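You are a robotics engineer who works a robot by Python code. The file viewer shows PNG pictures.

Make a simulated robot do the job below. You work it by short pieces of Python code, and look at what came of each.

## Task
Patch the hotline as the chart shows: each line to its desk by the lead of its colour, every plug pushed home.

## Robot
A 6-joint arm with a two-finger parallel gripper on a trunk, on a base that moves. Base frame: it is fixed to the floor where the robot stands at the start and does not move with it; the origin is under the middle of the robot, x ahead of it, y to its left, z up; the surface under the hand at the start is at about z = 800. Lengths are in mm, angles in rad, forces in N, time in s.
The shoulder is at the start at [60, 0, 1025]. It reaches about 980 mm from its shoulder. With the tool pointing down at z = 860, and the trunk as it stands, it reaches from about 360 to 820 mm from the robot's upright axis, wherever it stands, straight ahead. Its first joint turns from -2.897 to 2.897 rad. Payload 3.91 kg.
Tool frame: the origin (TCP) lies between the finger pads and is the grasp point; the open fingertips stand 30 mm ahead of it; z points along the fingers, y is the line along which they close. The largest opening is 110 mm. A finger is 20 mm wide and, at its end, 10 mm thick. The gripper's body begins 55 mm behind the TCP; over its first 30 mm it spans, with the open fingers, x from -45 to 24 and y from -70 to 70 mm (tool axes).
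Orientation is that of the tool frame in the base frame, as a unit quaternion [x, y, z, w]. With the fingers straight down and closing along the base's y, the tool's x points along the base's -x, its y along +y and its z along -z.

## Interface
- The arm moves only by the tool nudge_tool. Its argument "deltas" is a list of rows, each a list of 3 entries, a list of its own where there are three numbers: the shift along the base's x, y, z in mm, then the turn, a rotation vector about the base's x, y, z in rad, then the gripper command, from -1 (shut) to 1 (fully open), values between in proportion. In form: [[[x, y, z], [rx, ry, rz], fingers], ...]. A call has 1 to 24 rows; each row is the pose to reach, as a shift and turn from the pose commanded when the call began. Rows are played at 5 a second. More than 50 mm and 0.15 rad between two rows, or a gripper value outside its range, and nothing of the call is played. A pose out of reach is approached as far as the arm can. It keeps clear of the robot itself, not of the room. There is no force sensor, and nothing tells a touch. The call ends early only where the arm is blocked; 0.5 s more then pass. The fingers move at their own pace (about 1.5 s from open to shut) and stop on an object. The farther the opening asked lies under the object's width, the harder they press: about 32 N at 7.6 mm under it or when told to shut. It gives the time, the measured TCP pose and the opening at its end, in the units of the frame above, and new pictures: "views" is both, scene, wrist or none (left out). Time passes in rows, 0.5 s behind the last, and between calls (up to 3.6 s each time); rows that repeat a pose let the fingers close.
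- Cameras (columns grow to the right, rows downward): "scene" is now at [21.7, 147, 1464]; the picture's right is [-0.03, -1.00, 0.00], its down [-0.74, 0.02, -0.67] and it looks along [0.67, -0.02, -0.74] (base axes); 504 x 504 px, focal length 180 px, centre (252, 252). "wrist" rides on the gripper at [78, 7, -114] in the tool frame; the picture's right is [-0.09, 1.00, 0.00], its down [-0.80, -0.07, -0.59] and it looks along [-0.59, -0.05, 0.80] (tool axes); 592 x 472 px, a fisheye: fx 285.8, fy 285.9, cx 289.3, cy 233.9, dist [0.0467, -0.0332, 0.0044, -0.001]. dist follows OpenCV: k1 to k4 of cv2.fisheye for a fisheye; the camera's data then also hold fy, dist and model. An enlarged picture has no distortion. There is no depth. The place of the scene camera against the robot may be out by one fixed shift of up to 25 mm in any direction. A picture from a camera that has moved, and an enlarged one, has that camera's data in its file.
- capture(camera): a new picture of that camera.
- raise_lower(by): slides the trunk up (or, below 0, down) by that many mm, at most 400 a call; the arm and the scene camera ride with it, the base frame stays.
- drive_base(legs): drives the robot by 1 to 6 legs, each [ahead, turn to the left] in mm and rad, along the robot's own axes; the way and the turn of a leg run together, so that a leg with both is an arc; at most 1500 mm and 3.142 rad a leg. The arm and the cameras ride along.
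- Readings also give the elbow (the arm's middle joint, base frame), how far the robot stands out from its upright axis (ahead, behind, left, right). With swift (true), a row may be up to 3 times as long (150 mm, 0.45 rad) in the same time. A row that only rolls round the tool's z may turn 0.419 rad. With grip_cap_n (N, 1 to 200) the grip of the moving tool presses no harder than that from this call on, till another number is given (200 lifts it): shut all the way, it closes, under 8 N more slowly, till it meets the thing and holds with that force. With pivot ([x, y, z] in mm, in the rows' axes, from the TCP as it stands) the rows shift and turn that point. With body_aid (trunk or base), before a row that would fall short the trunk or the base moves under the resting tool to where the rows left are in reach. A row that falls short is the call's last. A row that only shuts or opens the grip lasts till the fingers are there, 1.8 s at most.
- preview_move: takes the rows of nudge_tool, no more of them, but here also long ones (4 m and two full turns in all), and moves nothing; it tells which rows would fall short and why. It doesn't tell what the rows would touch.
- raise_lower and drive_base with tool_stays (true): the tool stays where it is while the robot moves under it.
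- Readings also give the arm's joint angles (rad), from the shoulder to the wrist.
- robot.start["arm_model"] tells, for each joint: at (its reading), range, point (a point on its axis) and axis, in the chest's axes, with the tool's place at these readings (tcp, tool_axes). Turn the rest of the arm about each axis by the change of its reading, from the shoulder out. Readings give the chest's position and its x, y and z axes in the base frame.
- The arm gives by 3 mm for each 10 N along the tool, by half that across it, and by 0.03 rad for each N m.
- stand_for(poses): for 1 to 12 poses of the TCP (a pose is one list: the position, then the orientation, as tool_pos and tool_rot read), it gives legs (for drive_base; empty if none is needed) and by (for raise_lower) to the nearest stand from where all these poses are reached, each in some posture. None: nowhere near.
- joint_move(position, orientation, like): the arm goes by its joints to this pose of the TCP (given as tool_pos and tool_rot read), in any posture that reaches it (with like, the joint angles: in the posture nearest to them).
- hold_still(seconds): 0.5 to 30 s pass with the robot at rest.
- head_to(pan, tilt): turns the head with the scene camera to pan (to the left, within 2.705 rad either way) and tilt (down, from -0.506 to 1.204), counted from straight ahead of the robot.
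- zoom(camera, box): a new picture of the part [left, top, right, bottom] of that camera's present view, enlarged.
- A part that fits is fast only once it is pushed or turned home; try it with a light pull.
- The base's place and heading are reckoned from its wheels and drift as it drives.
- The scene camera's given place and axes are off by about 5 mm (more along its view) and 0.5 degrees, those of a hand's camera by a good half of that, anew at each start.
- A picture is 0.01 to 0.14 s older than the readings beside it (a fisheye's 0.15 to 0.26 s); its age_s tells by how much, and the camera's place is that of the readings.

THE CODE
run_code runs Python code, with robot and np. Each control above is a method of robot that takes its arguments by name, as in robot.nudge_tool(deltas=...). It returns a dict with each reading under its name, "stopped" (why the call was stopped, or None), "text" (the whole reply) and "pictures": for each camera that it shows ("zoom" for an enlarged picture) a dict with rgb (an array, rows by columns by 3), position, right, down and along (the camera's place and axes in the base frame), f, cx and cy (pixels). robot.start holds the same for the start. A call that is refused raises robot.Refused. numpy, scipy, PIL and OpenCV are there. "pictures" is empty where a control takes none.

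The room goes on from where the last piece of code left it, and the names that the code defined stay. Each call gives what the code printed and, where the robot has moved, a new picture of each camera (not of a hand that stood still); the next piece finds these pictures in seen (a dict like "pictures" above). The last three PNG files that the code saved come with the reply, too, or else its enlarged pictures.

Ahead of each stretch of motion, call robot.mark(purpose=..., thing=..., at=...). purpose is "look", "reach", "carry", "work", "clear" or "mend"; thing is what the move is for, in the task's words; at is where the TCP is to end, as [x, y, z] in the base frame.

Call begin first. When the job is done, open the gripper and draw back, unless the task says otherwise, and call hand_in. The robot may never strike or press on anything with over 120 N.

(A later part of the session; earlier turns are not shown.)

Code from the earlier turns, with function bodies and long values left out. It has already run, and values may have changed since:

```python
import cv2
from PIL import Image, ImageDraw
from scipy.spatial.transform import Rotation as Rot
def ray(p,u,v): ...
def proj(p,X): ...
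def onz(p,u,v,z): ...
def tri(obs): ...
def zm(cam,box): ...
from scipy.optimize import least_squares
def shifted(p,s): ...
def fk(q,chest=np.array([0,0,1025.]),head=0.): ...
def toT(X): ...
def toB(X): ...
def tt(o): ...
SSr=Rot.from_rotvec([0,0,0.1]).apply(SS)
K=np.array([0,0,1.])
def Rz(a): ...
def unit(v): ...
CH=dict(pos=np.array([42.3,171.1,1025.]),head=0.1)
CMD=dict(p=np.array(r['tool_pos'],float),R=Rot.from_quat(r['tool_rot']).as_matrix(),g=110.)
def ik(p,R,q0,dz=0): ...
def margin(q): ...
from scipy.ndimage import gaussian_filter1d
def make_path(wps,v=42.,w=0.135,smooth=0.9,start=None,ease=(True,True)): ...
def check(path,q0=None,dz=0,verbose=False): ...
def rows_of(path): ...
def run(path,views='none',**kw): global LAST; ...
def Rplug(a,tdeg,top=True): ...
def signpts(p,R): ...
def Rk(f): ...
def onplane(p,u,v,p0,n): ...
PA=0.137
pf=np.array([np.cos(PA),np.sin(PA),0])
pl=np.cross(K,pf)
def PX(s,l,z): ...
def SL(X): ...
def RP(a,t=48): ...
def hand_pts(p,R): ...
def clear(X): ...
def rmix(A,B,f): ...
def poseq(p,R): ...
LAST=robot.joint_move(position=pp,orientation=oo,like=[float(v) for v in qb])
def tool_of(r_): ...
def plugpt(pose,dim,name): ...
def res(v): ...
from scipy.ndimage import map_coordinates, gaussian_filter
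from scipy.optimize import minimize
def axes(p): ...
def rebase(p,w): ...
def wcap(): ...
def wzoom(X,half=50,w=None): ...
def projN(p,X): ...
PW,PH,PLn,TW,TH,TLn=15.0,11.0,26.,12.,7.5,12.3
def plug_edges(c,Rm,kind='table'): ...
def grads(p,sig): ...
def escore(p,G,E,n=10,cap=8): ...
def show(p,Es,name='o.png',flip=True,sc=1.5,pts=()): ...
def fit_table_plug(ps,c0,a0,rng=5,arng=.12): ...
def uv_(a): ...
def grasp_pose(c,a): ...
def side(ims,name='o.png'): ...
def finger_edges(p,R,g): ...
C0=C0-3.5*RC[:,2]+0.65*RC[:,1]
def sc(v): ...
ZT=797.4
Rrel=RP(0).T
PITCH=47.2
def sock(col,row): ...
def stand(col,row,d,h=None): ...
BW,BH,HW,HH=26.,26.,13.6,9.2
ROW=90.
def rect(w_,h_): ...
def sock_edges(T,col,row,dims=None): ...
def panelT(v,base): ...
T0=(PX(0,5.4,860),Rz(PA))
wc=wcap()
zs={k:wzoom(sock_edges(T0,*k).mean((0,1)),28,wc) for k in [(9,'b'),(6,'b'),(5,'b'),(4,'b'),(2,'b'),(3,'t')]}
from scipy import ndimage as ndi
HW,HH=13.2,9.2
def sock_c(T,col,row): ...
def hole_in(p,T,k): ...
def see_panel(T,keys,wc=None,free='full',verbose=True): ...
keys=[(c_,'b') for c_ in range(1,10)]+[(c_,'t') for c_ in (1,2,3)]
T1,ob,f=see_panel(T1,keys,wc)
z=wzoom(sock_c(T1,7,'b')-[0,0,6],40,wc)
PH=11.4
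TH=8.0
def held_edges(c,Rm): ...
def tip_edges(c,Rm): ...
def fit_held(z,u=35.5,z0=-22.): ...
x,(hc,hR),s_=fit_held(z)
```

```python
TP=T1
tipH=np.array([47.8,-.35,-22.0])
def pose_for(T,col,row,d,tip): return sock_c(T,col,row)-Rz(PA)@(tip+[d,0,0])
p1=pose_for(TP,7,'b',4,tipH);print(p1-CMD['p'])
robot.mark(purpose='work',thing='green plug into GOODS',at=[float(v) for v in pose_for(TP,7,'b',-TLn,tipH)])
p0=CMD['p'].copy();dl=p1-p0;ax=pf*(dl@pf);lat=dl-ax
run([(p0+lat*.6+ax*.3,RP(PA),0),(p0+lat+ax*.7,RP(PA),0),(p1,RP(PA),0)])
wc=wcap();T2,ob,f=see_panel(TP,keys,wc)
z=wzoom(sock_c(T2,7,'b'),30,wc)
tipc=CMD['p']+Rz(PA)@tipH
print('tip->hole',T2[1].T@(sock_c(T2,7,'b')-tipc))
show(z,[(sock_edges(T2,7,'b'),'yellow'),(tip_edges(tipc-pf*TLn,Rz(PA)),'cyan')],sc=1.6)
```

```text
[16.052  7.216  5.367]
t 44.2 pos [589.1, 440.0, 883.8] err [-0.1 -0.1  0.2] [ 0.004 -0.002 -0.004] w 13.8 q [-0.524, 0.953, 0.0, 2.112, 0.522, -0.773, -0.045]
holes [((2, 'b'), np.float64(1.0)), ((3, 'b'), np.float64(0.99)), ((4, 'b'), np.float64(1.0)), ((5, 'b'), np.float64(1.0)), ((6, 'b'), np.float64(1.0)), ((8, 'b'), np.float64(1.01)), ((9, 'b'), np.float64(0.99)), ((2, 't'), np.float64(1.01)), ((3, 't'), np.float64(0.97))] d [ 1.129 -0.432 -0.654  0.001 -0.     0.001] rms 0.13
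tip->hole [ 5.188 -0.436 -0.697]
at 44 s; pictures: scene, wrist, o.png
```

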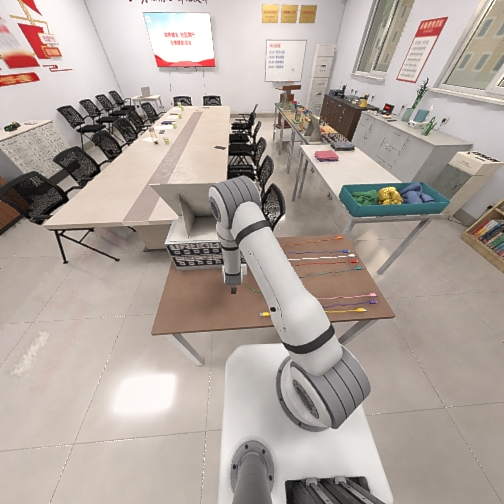

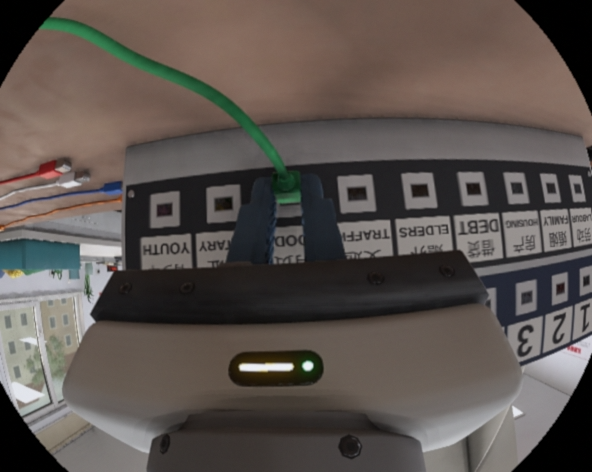

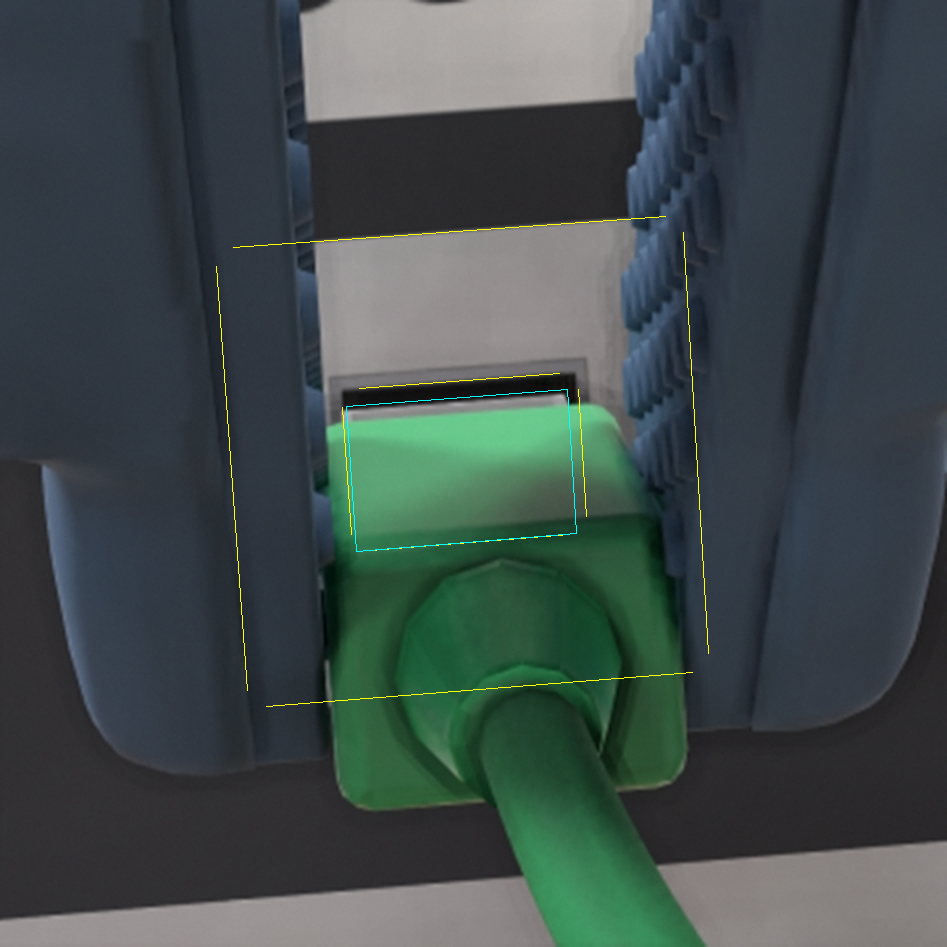

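```python
TP=T2;tipH=np.array([47.8,-.3,-22.1])
def state(col,row,T=None,img=True,ks=None):
    wc=wcap();Tn,ob,f=see_panel(T or TP,ks or keys,wc,verbose=False)
    tipc=CMD['p']+CMD['R']@Rrel@tipH;e=Tn[1].T@(sock_c(Tn,col,row)-tipc)
    print('n',len(ob),'rms',np.sqrt(np.mean(f.fun[:-6]**2)).round(2),'tip->hole',e.round(2),'panel moved',(Rz(PA).T@(sock_c(Tn,col,row)-sock_c(TP,col,row))).round(2))
    z=wzoom(tipc,30,wc)
    im=show(z,[(sock_edges(Tn,col,row),'yellow'),(tip_edges(tipc-pf*TLn,Rz(PA)),'cyan')],'o.png' if img else None,sc=1.3)
    return Tn,e,z
run([(pose_for(TP,7,'b',d,tipH),RP(PA),0) for d in (3.5,0.5,-3,-6)])
T3,e,z=state(7,'b')
```

```text
t 45.5 pos [600.1, 440.9, 883.0] err [-0.2 -0.2  0. ] [ 0.003  0.004 -0.002] w 13.8 q [-0.51, 0.958, 0.0, 2.082, 0.52, -0.745, -0.063]
n 9 rms 0.14 tip->hole [-6.11  0.12  0.54] panel moved [-0.12  0.11  0.52]
at 46 s; pictures: scene, wrist, o.png
```

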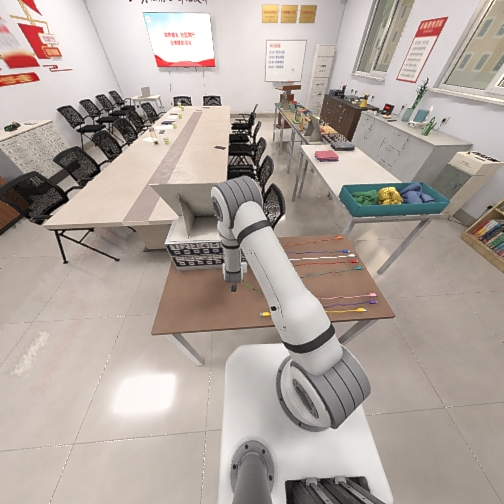

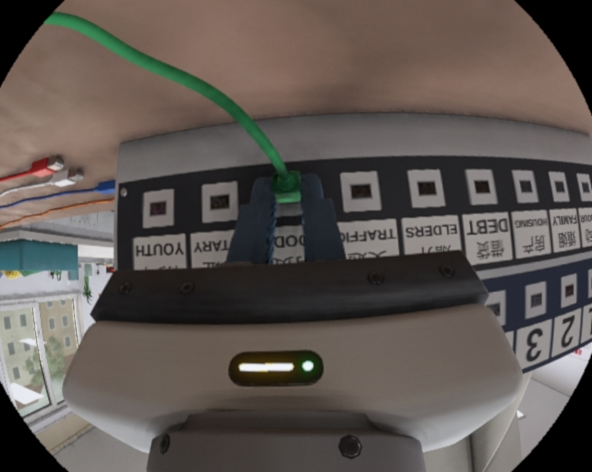

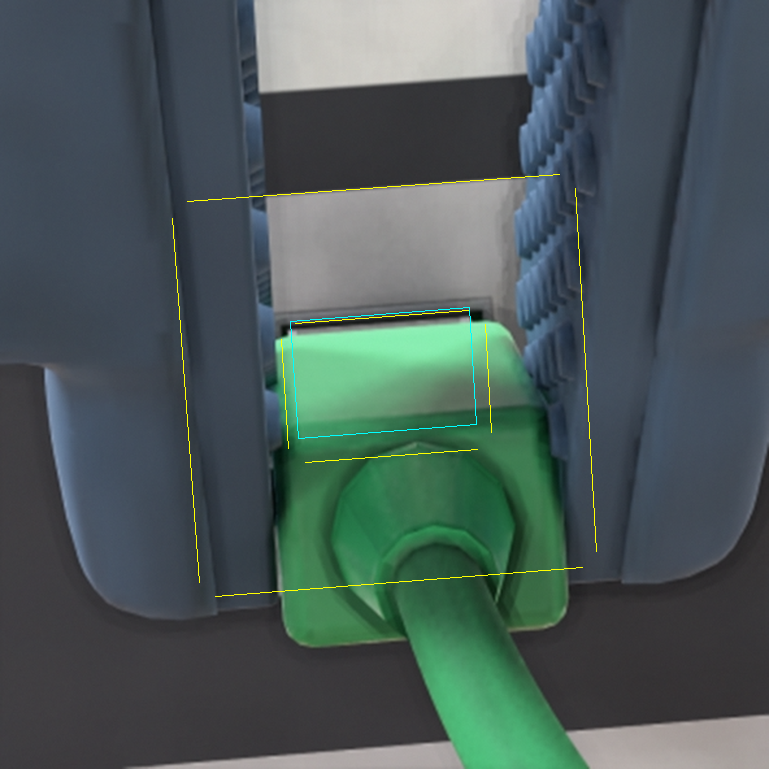

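```python
run([(pose_for(TP,7,'b',d,tipH)+[0,0,.2],RP(PA),0) for d in (-9,-12,-14.5,-16)])
T4,e,z=state(7,'b')
```

```text
t 46.7 pos [606.4, 442.0, 881.8] err [-3.8 -0.5 -1.4] [0.001 0.008 0.002] w 13.8 q [-0.501, 0.96, 0.0, 2.065, 0.517, -0.726, -0.075]
n 9 rms 0.12 tip->hole [-12.16   0.55   0.67] panel moved [3.83 0.58 0.79]
at 47 s; pictures: scene, wrist, o.png
```

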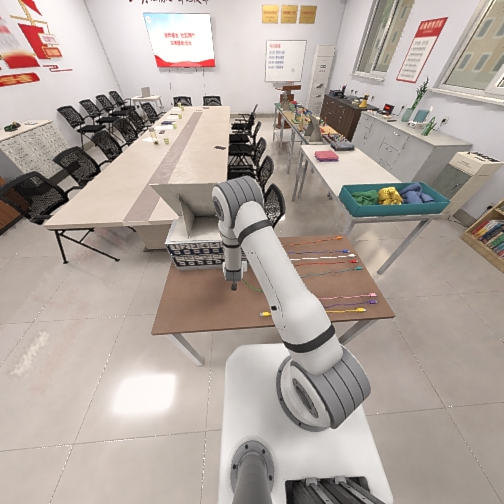

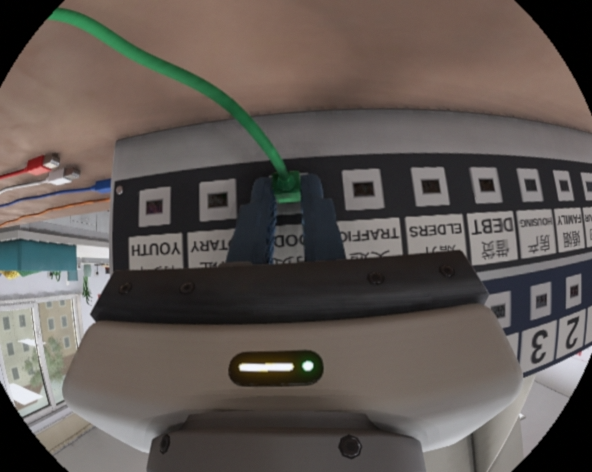

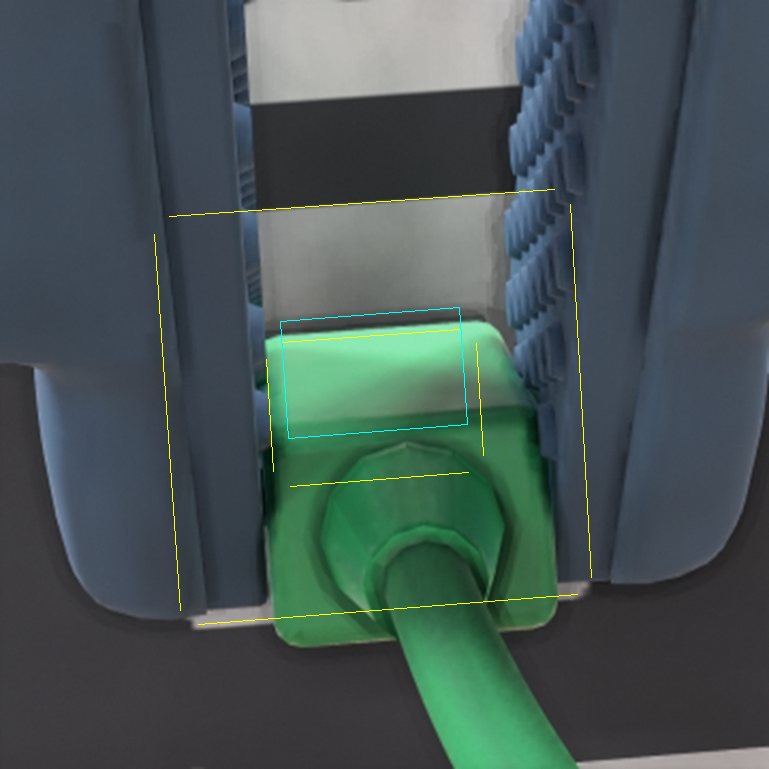

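```python
run([(pose_for(TP,7,'b',d,tipH)+[0,0,.2],RP(PA),0) for d in (-12.5,-10.0)])
T5,e,z=state(7,'b')
```

```text
t 47.2 pos [606.3, 442.0, 881.6] err [ 2.   0.3 -1.6] [ 0.     0.004 -0.001] w 13.8 q [-0.503, 0.962, 0.0, 2.068, 0.517, -0.737, -0.072]
n 9 rms 0.13 tip->hole [-12.29   0.55   0.66] panel moved [-2.29  0.6   0.79]
at 47 s; pictures: scene, wrist, o.png
```

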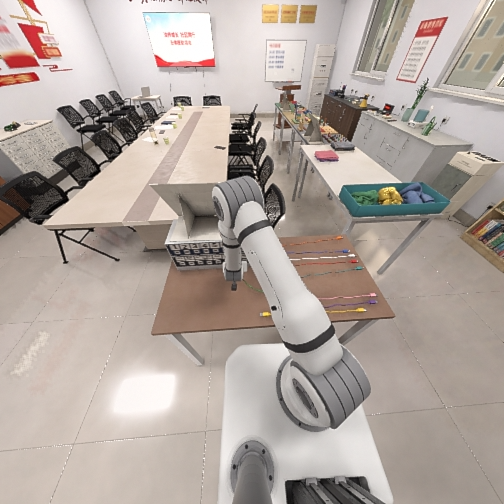

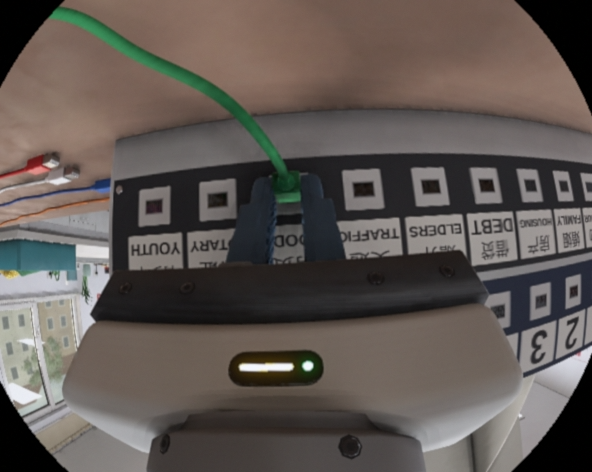

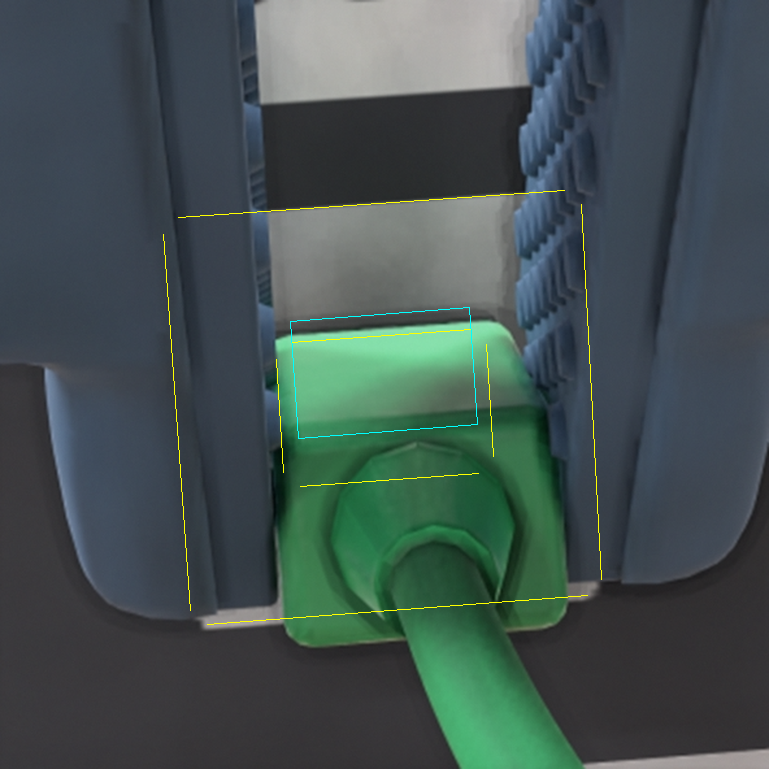

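```python
SSr=SSr+np.array([1.0,-6.0,0])*0.8
def szoom(X,half=30):
    s=shifted(robot.capture(camera='scene')['pictures']['scene'],SSr);u,v=proj(s,X);u=int(u);v=int(v)
    return shifted(zm('scene',[u-half,v-half,u+half,v+half]),SSr)
s=szoom(PX(150,-450,800),55)
```

```text
at 47 s; pictures: 167_zoom.png
```

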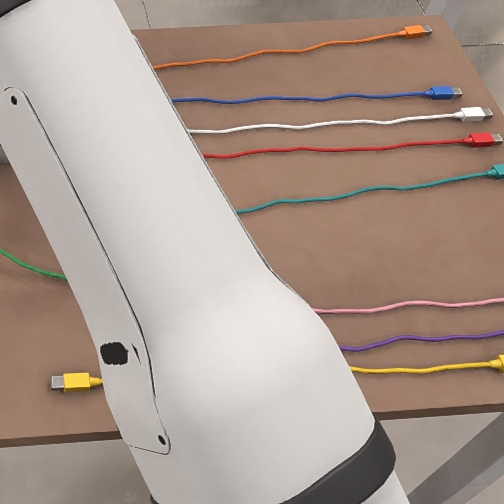

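```python
HOV=62.
def hover(c,a,back=16.,h=HOV):
    p,R=grasp_pose(c,a);return p-back*uv_(a)+[0,0,h],R
def release_rows(pn,g=28.):
    return [(pn,CMD['R'],0),(pn,CMD['R'],g)]
def go_release(pn,wps,g=28.,**kw):
    R0=CMD['R'].copy()
    pa=release_rows(pn,g)+make_path([(pn-pf*30+[0,0,24],R0,g,.55)]+wps,start=(pn,R0,g),**kw)
    return pa
pn=CMD['p']+pf*2.2
cG=PX(183,-480,ZT+PH/2);aa=PA-np.pi/2
ph,Rh=hover(cG,aa,back=25,h=70)
pa=go_release(pn,[(PX(150,-210,925),RP(PA-.65),28),(ph,Rh,28)])
check(pa)
robot.mark(purpose='reach',thing='free end of the green lead',at=[float(v) for v in ph])
run(pa)
```

```text
rows 18 min margin 0.22 maxstep 0.12 err 0.0000 min|q6| 0.74 end [-0.07  0.91  0.    2.19  1.64 -0.84 -0.05]
t 51.5 pos [508.2, 95.9, 894.0] err [-0.4  2.1 -2. ] [-0.004 -0.003  0.002] w 28.0 q [-0.079, 0.911, 0.0, 2.196, 1.641, -0.843, -0.044]
at 52 s; pictures: scene, wrist
```

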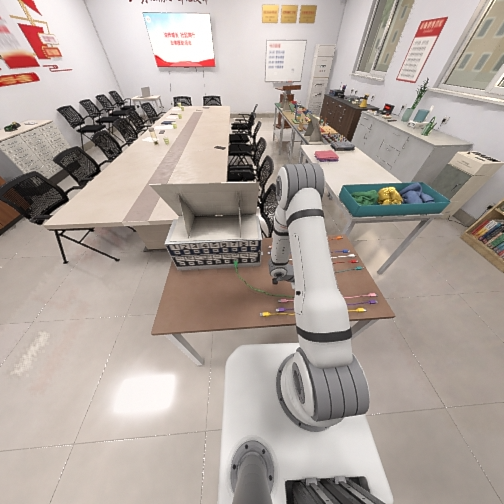

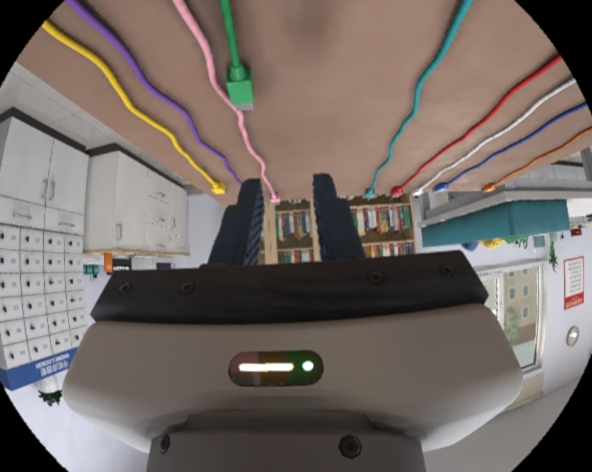

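```python
PH=11.2
wc=wcap();c0=onz(wc[1],241,103,ZT+PH);print(c0,SL(c0))
z=wzoom(c0-10*uv_(aa),55,wc)
c,a,s_=fit_table_plug([z],c0,aa-.06,rng=4,arng=.18);print(c,a,s_,SL(c))
s=szoom(sock(7,'b')-pf*70,30)
side([show(z,[(plug_edges(c,Rz(a)),'red')],None,sc=1.4),show(s,[],None,False,1.5)])
```

```text
[484.452  61.389 808.6  ] [ 211.353 -449.761  808.6  ]
[485.693  60.162 803.   ] -1.5297739944702928 2.6958934182352188 [ 210.291 -451.145  803.   ]
at 52 s; pictures: o.png
```

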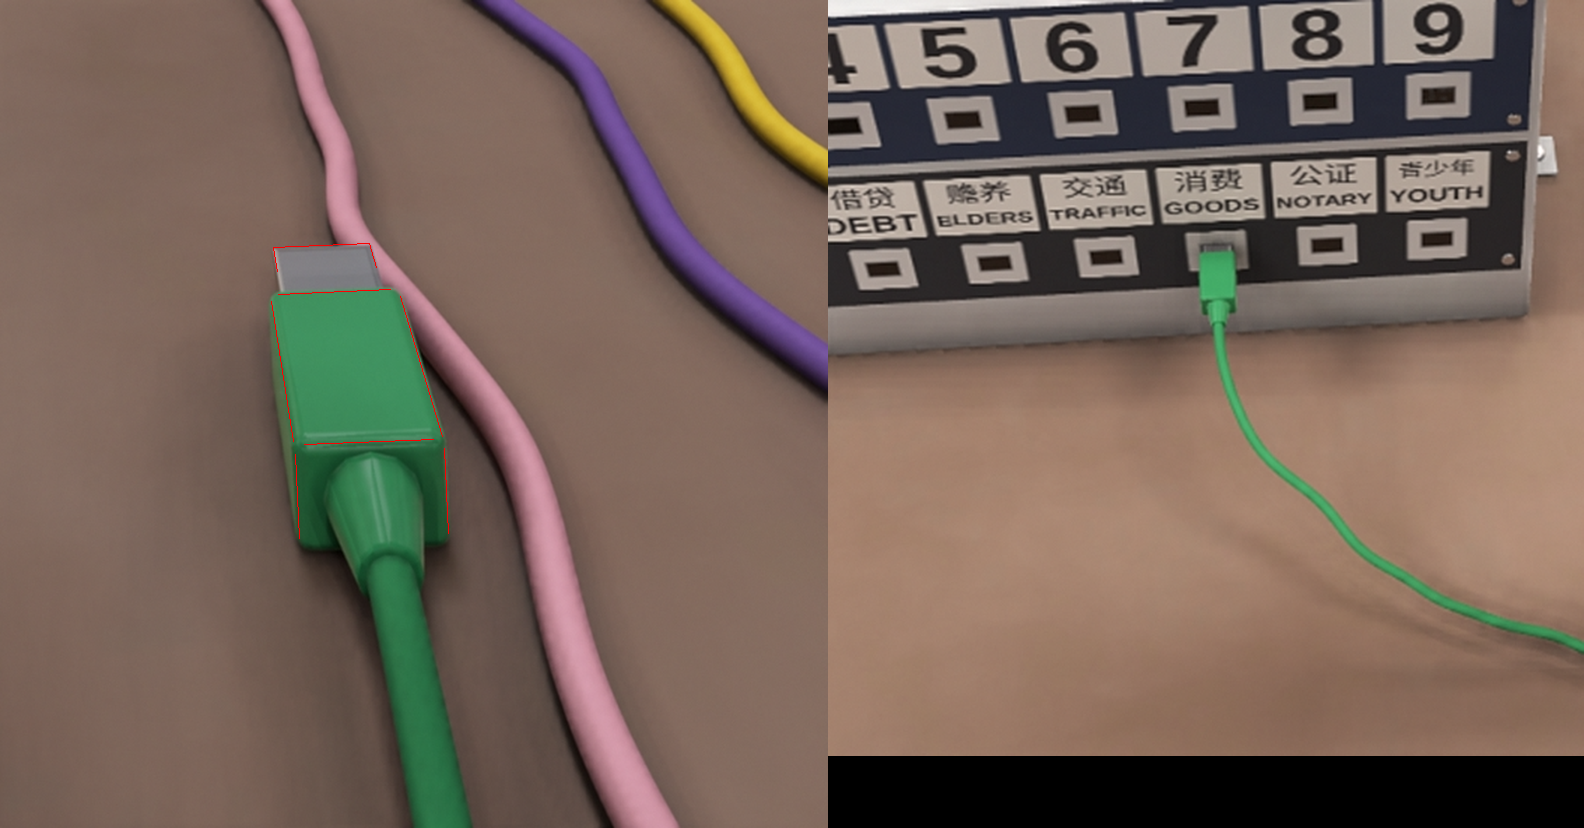

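```python
def unflip(u,v,sc,n=592): return n-1-(u+.5)/sc+.5,n-1-(v+.5)/sc+.5
for u,v in [(345,215),(400,290),(450,355),(500,410),(530,470),(545,530),(565,620),(600,730)]:
    X=onz(z,*unflip(u,v,1.4),ZT+2);print((Rz(a).T@(X-c)).round(1))
```

```text
[32.2 -5.5 -3.6]
[14.2 -9.8 -3.6]
[  0.8 -13.3  -3.6]
[ -9.1 -16.8  -3.6]
[-18.7 -17.6  -3.6]
[-27.2 -16.9  -3.6]
[-38.5 -15.7  -3.6]
[-50.2 -15.3  -3.6]
at 52 s; pictures: none, as the robot has not moved
```

```python
GU=34.5
pg,Rg_=grasp_pose(c,a);vv=np.cross(K,uv_(a))
robot.mark(purpose='reach',thing='free end of the green lead',at=[float(v) for v in pg+9*vv])
pa=make_path([(pg+1.5*vv+[0,0,26],Rg_,25,.55),(pg+1.5*vv+[0,0,7],Rg_,25,.3)],smooth=.7)
pa+=[(pg+5.5*vv+[0,0,5.5],Rg_,25),(pg+9*vv+[0,0,3.5],Rg_,24),(pg+9.5*vv+[0,0,.6],Rg_,22),(pg+9.5*vv+[0,0,.6],Rg_,0)]
run(pa)
def look_held(u=GU+.5,half=40):
    z=wzoom(CMD['p']+CMD['R']@Rrel@[u-12,0,-22],half)
    x,(hc,hR),s_=fit_held(z,u);print('held',x,s_)
    return z,x,show(z,[(held_edges(hc,hR),'red'),(tip_edges(hc,hR),'cyan')],sc=1.3)
z,x,im=look_held()
```

```text
t 53.9 pos [491.7, 95.4, 829.8] err [-2.1  0.4  3.2] [-0.008  0.015 -0.007] w 13.7 q [-0.084, 1.093, 0.0, 2.096, 1.695, -0.84, 0.042]
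held [ -0.499 -24.692  -0.054   0.009] 2.547405632512512
at 54 s; pictures: scene, wrist, o.png
```

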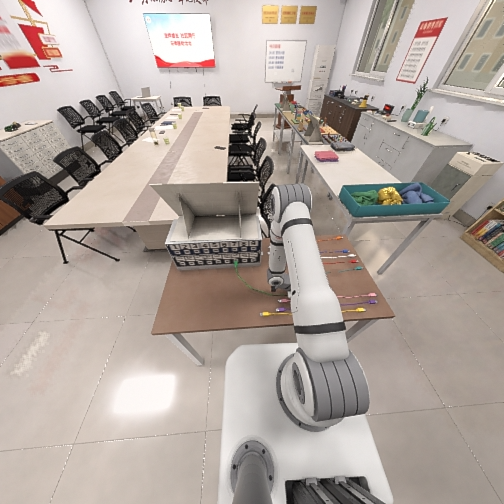

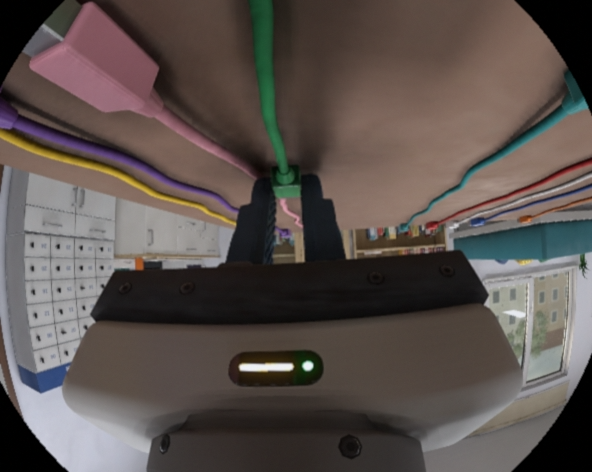

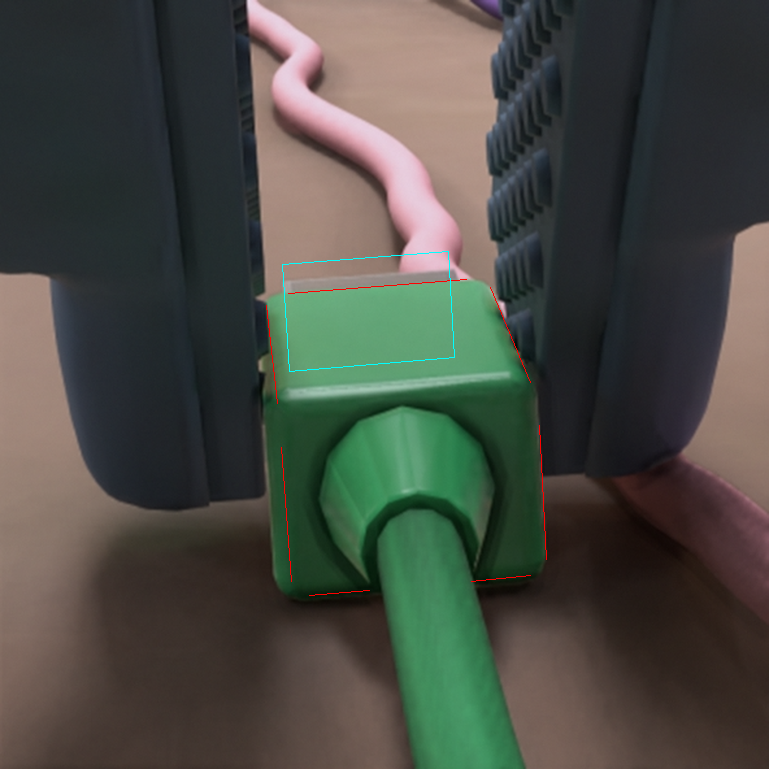

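```python
LOG=[]
def pose_est():
    w=robot.capture(camera='wrist')['pictures']['wrist']
    p1,R1=tool_of(LAST);p2=w['position']-CMD['R']@[78.3,7,-114.3];p3=fk(LAST['joint angles'],CH['pos'],CH['head'])[0]
    print('err tool',(p1-CMD['p']).round(1),'cam',(p2-CMD['p']).round(1),'fk',(p3-CMD['p']).round(1))
pose_est()
TP=(T2[0].copy(),T2[1].copy())
uH=30.;tipH=np.array([uH+TLn,-.15,-23.8])
ps=pose_for(TP,3,'t',10,tipH);print(SL(ps))
pa=make_path([(CMD['p']+[0,3,45],CMD['R'],0,.6),(PX(170,-290,985),RP(PA-1.05),0),(PX(130,-60,1000),RP(PA-.2),0),(ps-pf*32-pl*8+[0,0,3],RP(PA),0),(ps,RP(PA),0,.5)])
check(pa)
robot.mark(purpose='carry',thing='green lead',at=[float(v) for v in ps])
run(pa);pose_est()
keys_t=[(c_,'t') for c_ in range(1,10)]+[(c_,'b') for c_ in range(1,10)]
Tn,e,z=state(3,'t',ks=keys_t)
```

```text
err tool [-2.1  0.4  3.2] cam [-2.5 -0.3  1.7] fk [-2.2  0.5  1.8]
[ 55.128  99.041 975.043]
rows 20 min margin 0.18 maxstep 0.10 err 0.0000 min|q6| 0.59 end [-0.84  0.84  0.    1.81  1.31 -0.59 -0.65]
t 58.3 pos [563.7, 624.2, 975.6] err [-0.6 -2.2  0.6] [ 0.002  0.002 -0.005] w 13.9 q [-0.841, 0.843, 0.0, 1.819, 1.306, -0.59, -0.642]
err tool [-0.6 -2.2  0.6] cam [-0.2 -1.6  0.8] fk [ 0.1 -2.2 -0.1]
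n 15 rms 0.15 tip->hole [10.88  0.88 -1.74] panel moved [ 0.87  0.91 -1.77]
at 58 s; pictures: scene, wrist, o.png
```

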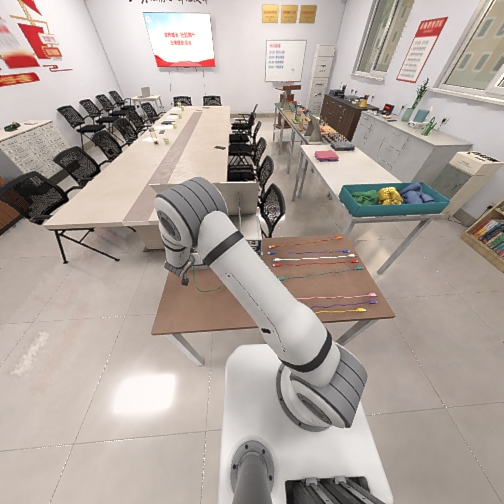

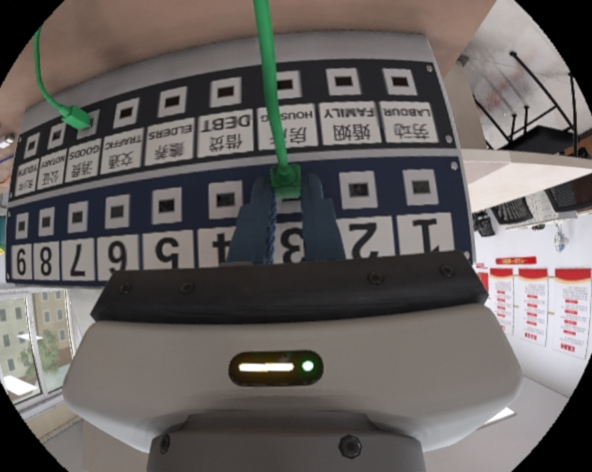

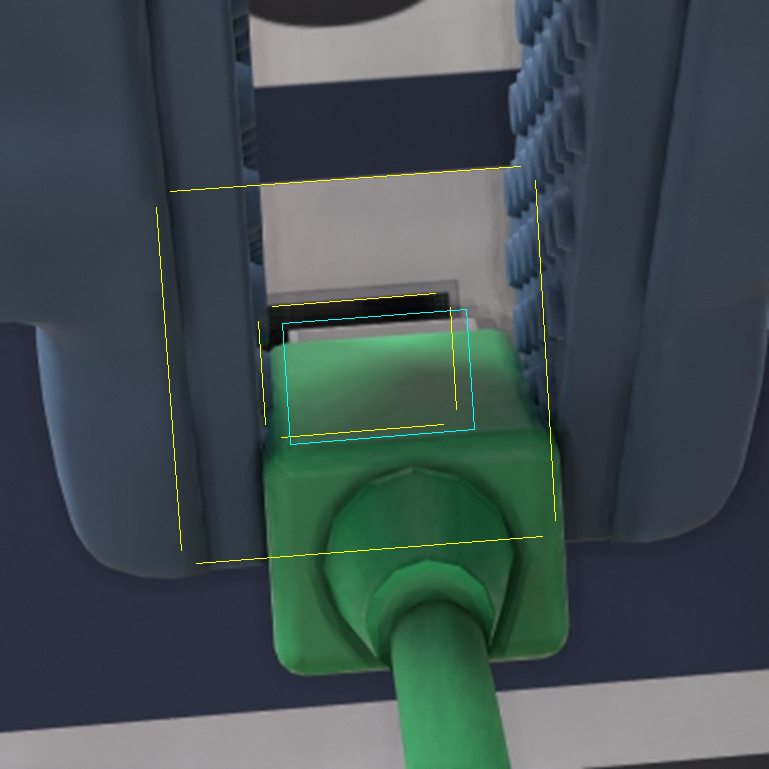

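```python
def rectify(p,u,ys,zs):
    Rn=CMD['R']@Rrel
    Y,Z=np.meshgrid(ys,zs);X=CMD['p']+np.stack([np.full_like(Y,u),Y,Z],-1)@Rn.T
    uv=projN(p,X).astype(np.float32)
    return cv2.remap(np.ascontiguousarray(p['rgb']),uv[...,0],uv[...,1],cv2.INTER_CUBIC)
CAMH=Rrel.T@C0
def labf(im): return cv2.cvtColor(im,cv2.COLOR_RGB2LAB).astype(float)*[1,1.5,1.5]
def peak(prof,xs,lo,hi,outer=0):
    g=np.linalg.norm(gaussian_filter1d(prof,2.,axis=0,order=1),axis=1);m=(xs>=lo)&(xs<=hi)
    idx=[i for i in np.where(m)[0] if 0<i<len(g)-1 and g[i]>=g[i-1] and g[i]>=g[i+1]]
    if not idx: return np.nan
    mx=max(g[i] for i in idx)
    if outer: i=max([i for i in idx if g[i]>.55*mx],key=lambda i:outer*xs[i])
    else: i=max(idx,key=lambda i:g[i])
    return xs[i]
def meas_held(z,u0=34.,name='o2.png'):
    ys=np.arange(11,-11,-.04);zs=np.arange(-10,-34,-.04)
    A=rectify(z,u0-PLn,ys,zs);L=labf(A)
    my=(np.abs(ys+.3)>4.0)&(np.abs(ys+.3)<6.2)
    zb=peak(L[:,my].mean(1),zs,-32,-25.5)
    mz=(zs>zb+1.0)&(zs<zb+2.6);pr=L[mz].mean(0)
    yl=peak(pr,ys,6.3,8.6,1);yr=peak(pr,ys,-9,-6.6,-1)
    D=u0-PLn-CAMH[0];k=WAPP/(yl-yr);u=u0+D*(k-1)
    yc=CAMH[1]+((yl+yr)/2-CAMH[1])*k;zb2=CAMH[2]+(zb-CAMH[2])*k
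    B=rectify(z,u+TLn,ys,zs);L=labf(B)
    zt0=zb2+ZBT;ms=np.abs(ys-yc)<4
    im=Image.fromarray(np.concatenate([A,B],1));d=ImageDraw.Draw(im);W_=len(ys)
    def X_(y):return (11-y)/.04
    def Z_(z_):return (-10-z_)/.04
    for y in (yl,yr): d.line([X_(y),Z_(zb),X_(y),Z_(zb+3)],fill='red')
    d.line([X_(yl),Z_(zb),X_(yr),Z_(zb)],fill='red')
    for y in np.arange(-10,11): d.line([W_+X_(y),0,W_+X_(y),10 if y%2 else 20],fill='yellow');d.text((W_+X_(y)-4,22),str(y),fill='yellow') if y%2==0 else None
    for z_ in np.arange(-11,-34,-1): d.line([W_,Z_(z_),W_+12,Z_(z_)],fill='yellow');d.text((W_+14,Z_(z_)-5),str(z_),fill='yellow')
    for sx in (1,-1):
        d.line([W_+X_(yc+sx*6),Z_(zt0),W_+X_(yc+sx*6),Z_(zt0-8)],fill='cyan');d.line([W_+X_(yc+sx*6),Z_(zt0),W_+X_(yc+sx*3),Z_(zt0)],fill='cyan')
    if name: im.save(name)
    print('held: width %.2f u %.1f y %.2f bottom %.2f tiptop %.2f'%(yl-yr,u,yc,zb2,zt0))
    return np.array([u+TLn,yc,zt0-4]),im
WAPP=15.2;ZBT=9.4
print(CAMH);tp_,im=meas_held(z,31.2);print(tp_)
```

```text
[-140.547    7.557   21.108]
held: width 14.92 u 33.9 y -0.16 bottom -33.00 tiptop -23.60
[ 46.235  -0.162 -27.597]
at 58 s; pictures: o2.png
```

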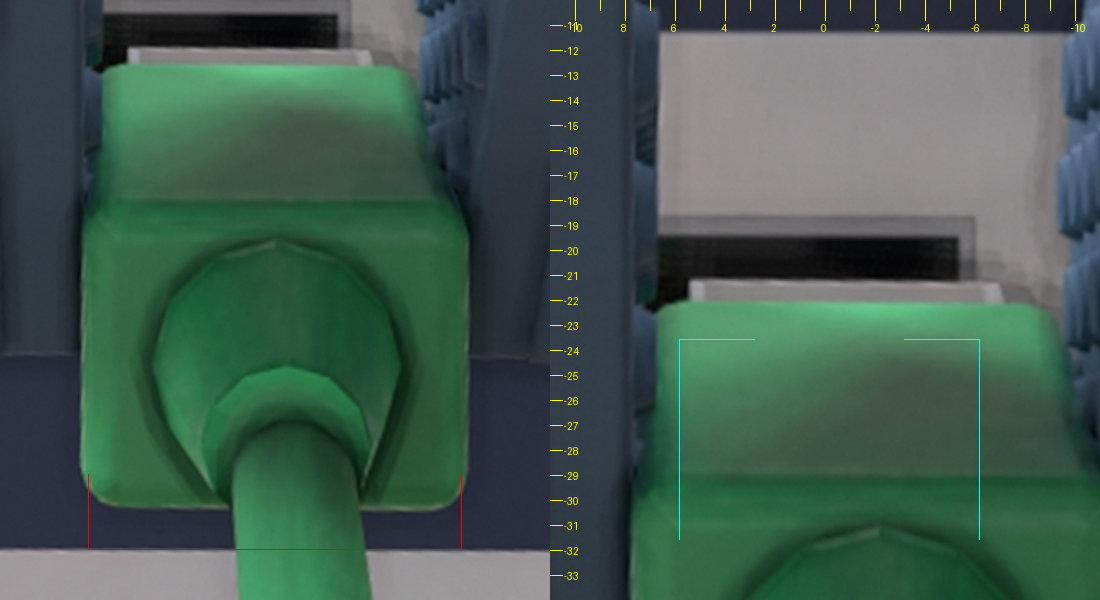

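```python
WAPP=15.3
zz=wzoom(sock_c(Tn,7,'b')-pf*10,25);imA=show(zz,[(sock_edges(Tn,7,'b'),'yellow'),(plug_edges(sock_c(Tn,7,'b'),Tn[1]),'red')],None,sc=1.3)
tipH=np.array([42.0,-.6,-24.05]);TL=Tn
def enter(T,col,row,ds=(3.,0.3,-2.5,-5.)):
    p0=CMD['p'].copy();d0=(pose_for(T,col,row,0,tipH)-p0)@pf
    rows=[(pose_for(T,col,row,d,tipH),RP(PA),0) for d in ([d0*.62] if d0>6 else [])+[d for d in ds if d<d0-.5]]
    return rows
robot.mark(purpose='work',thing='green plug into line 3',at=[float(v) for v in pose_for(TL,3,'t',-TLn,tipH)])
run(enter(TL,3,'t'))
Tn,e,z=state(3,'t',T=TL,ks=keys_t,img=False)
side([imA,show(z,[(sock_edges(Tn,3,'t'),'yellow')],None,sc=1.3)])
```

```text
t 59.5 pos [580.3, 628.4, 973.5] err [ 0.2 -1.5 -0. ] [-0.001  0.002 -0.008] w 13.9 q [-0.824, 0.864, 0.0, 1.772, 1.33, -0.574, -0.686]
n 14 rms 0.14 tip->hole [-5.6  -0.08  0.74] panel moved [ 0.27  0.8  -1.02]
at 60 s; pictures: scene, wrist, o.png
```

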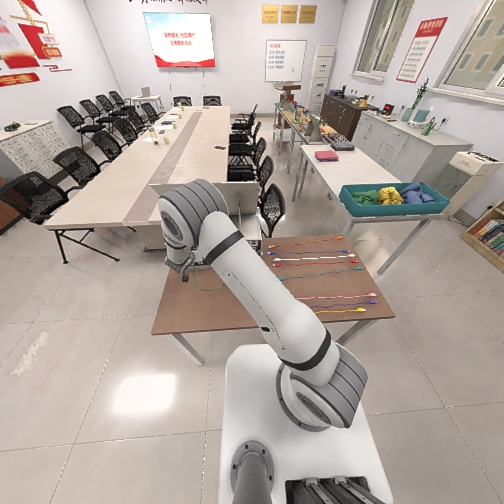

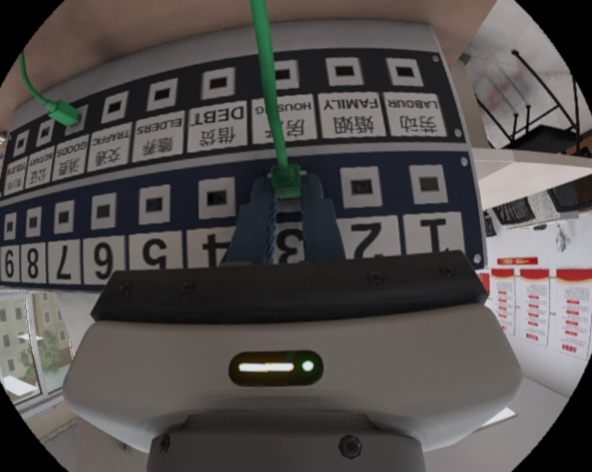

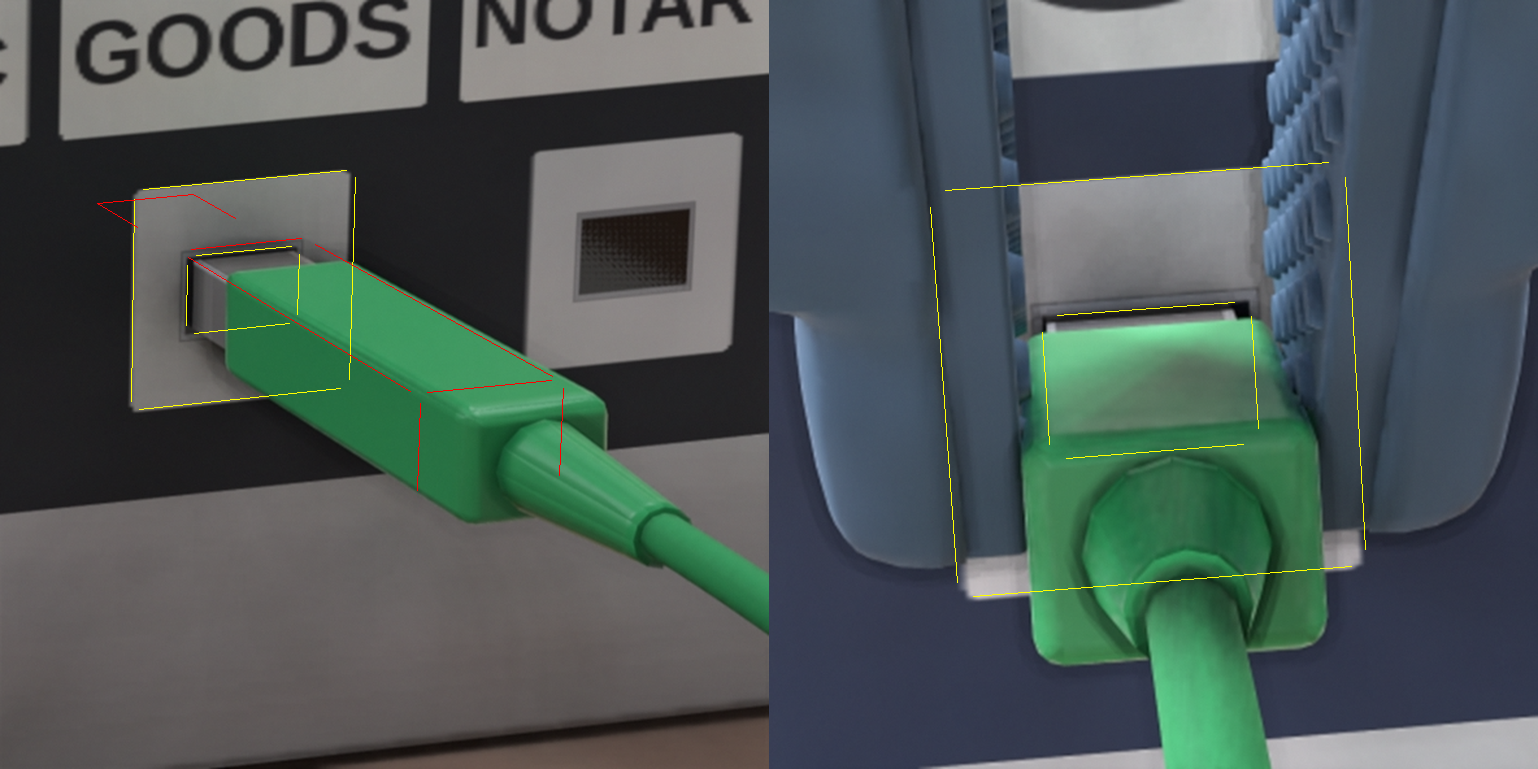

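```python
Tn2,e,z=state(3,'t',T=TL,ks=keys_t,img=False)
w_=robot.capture(camera='wrist')['pictures']['wrist'];print(w_['age_s'],w_['position'])
s=szoom(sock(7,'b')-pf*20,14)
zz=wzoom(sock_c(Tn2,7,'b')-pf*10,20)
side([show(zz,[],None,sc=1.3),show(z,[],None,sc=1.3)])
```

```text
n 14 rms 0.14 tip->hole [-5.6  -0.08  0.74] panel moved [ 0.27  0.8  -1.02]
0.17 [442.9 616.4 992.4]
at 60 s; pictures: o.png
```

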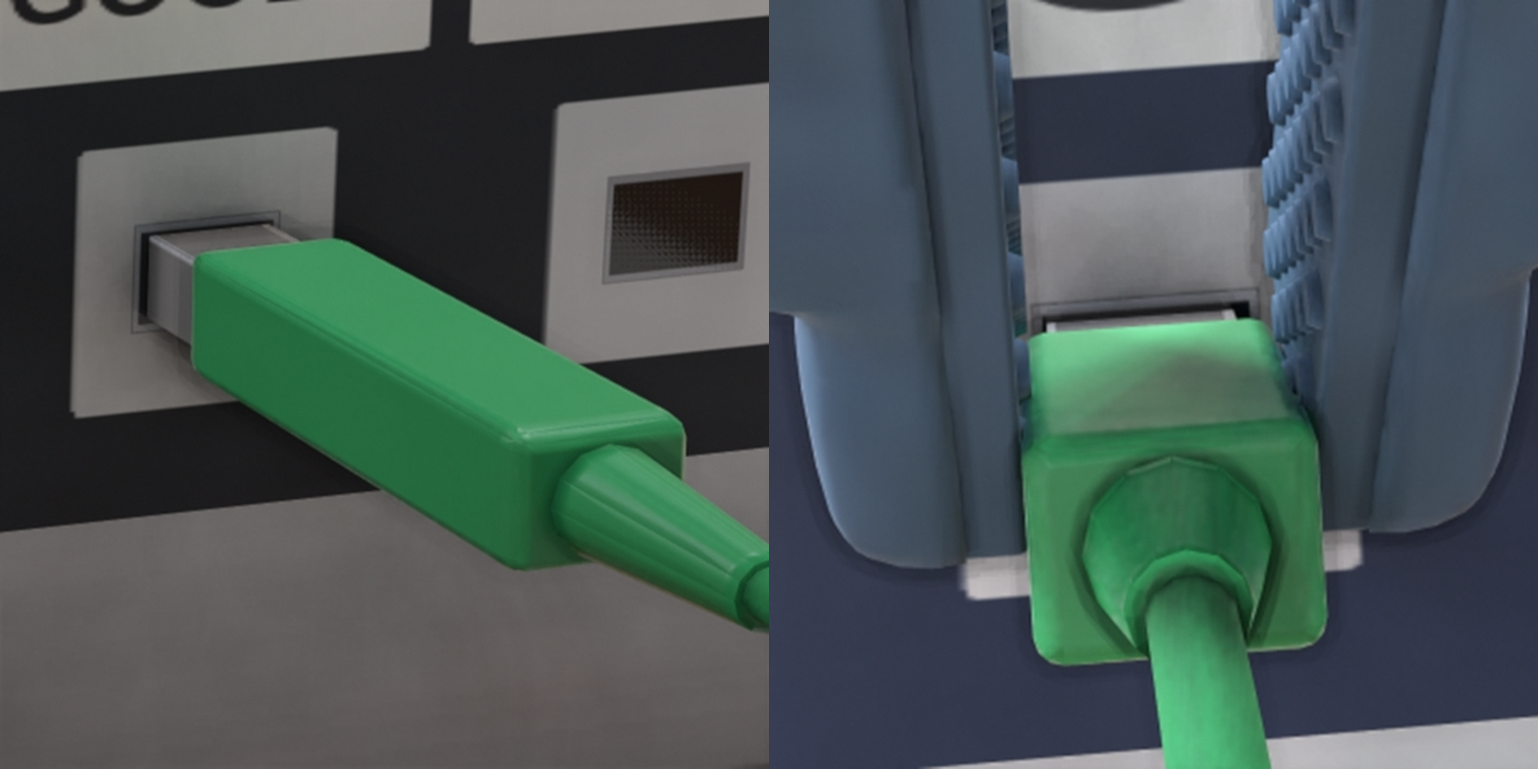

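```python
C0=Rrel@np.array([-135.5,7.3,19.6]);CAMH=Rrel.T@C0;print(C0)
PW,PH,TW,TH=14.6,11.3,11.7,7.8;WAPP=14.8;ZT=800.;GZ=827.6;GU=34.7
tipH=np.array([41.2,-.5,-24.6])
Tn=(Tn2[0]+pf*5+[0,0,-1.5],Tn2[1])
TL,e,z=state(3,'t',T=Tn,ks=keys_t,img=False);TP=TL
p0=CMD['p'].copy()-pl*.3
run([(p0+pf*d,RP(PA),0) for d in (2.5,5.5,8.5,11)])
Tn,e,z=state(3,'t',T=TL,ks=keys_t)
```

```text
[  76.102    7.3   -113.811]
n 14 rms 0.13 tip->hole [ 0.21 -0.47 -0.21] panel moved [ 5.29  0.54 -2.53]
t 60.7 pos [588.3, 629.6, 974.7] err [-2.7 -1.5  1.2] [-0.001  0.008 -0.003] w 13.9 q [-0.81, 0.873, 0.0, 1.747, 1.344, -0.56, -0.717]
n 13 rms 0.12 tip->hole [-8.59 -0.15 -0.19] panel moved [ 2.2  -0.01 -0.01]
at 61 s; pictures: scene, wrist, o.png
```

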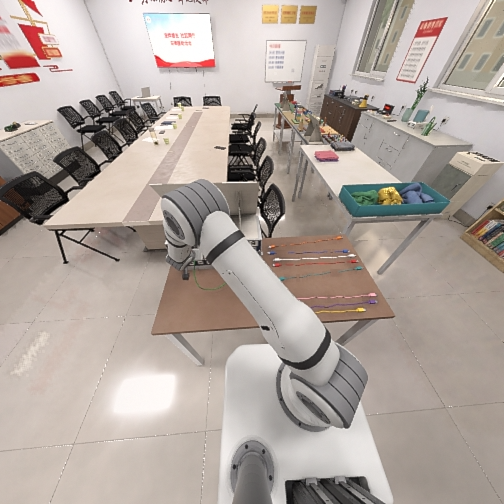

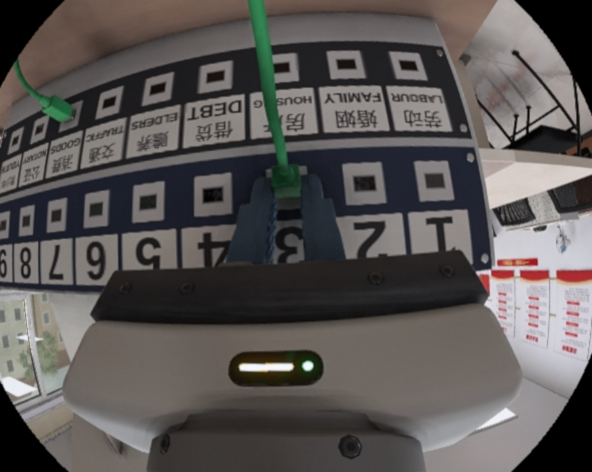

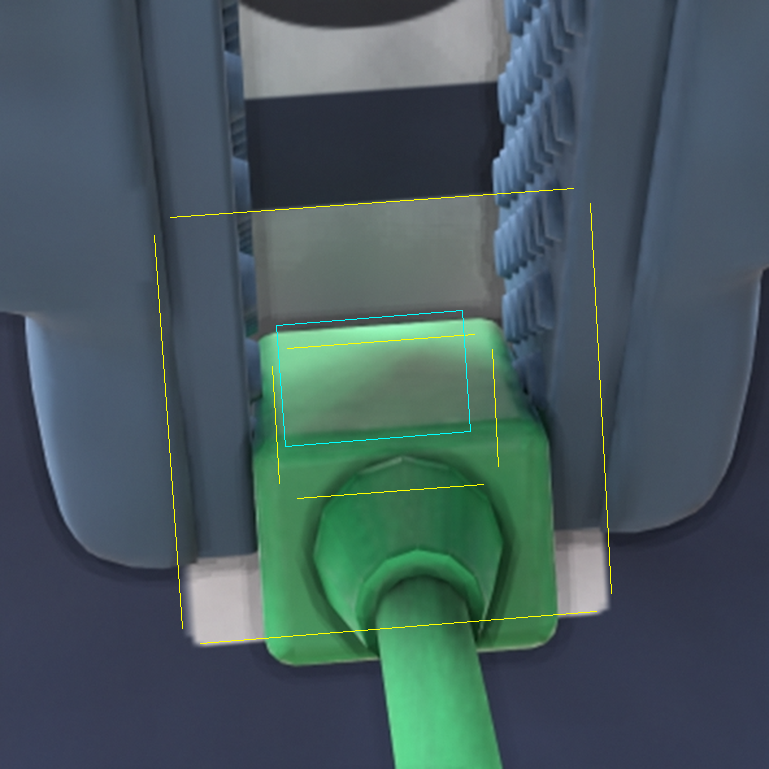

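```python
run([(p0+pf*d,RP(PA),0) for d in (13.5,16)])
Tn,e,z=state(3,'t',T=Tn,ks=keys_t)
```

```text
t 61.4 pos [589.2, 629.0, 974.5] err [-6.8 -2.8  1. ] [-0.004  0.011 -0.007] w 13.9 q [-0.808, 0.876, 0.0, 1.737, 1.36, -0.557, -0.738]
n 14 rms 0.19 tip->hole [-10.25  -0.1   -0.21] panel moved [ 5.53  0.03 -0.04]
at 62 s; pictures: scene, wrist, o.png
```

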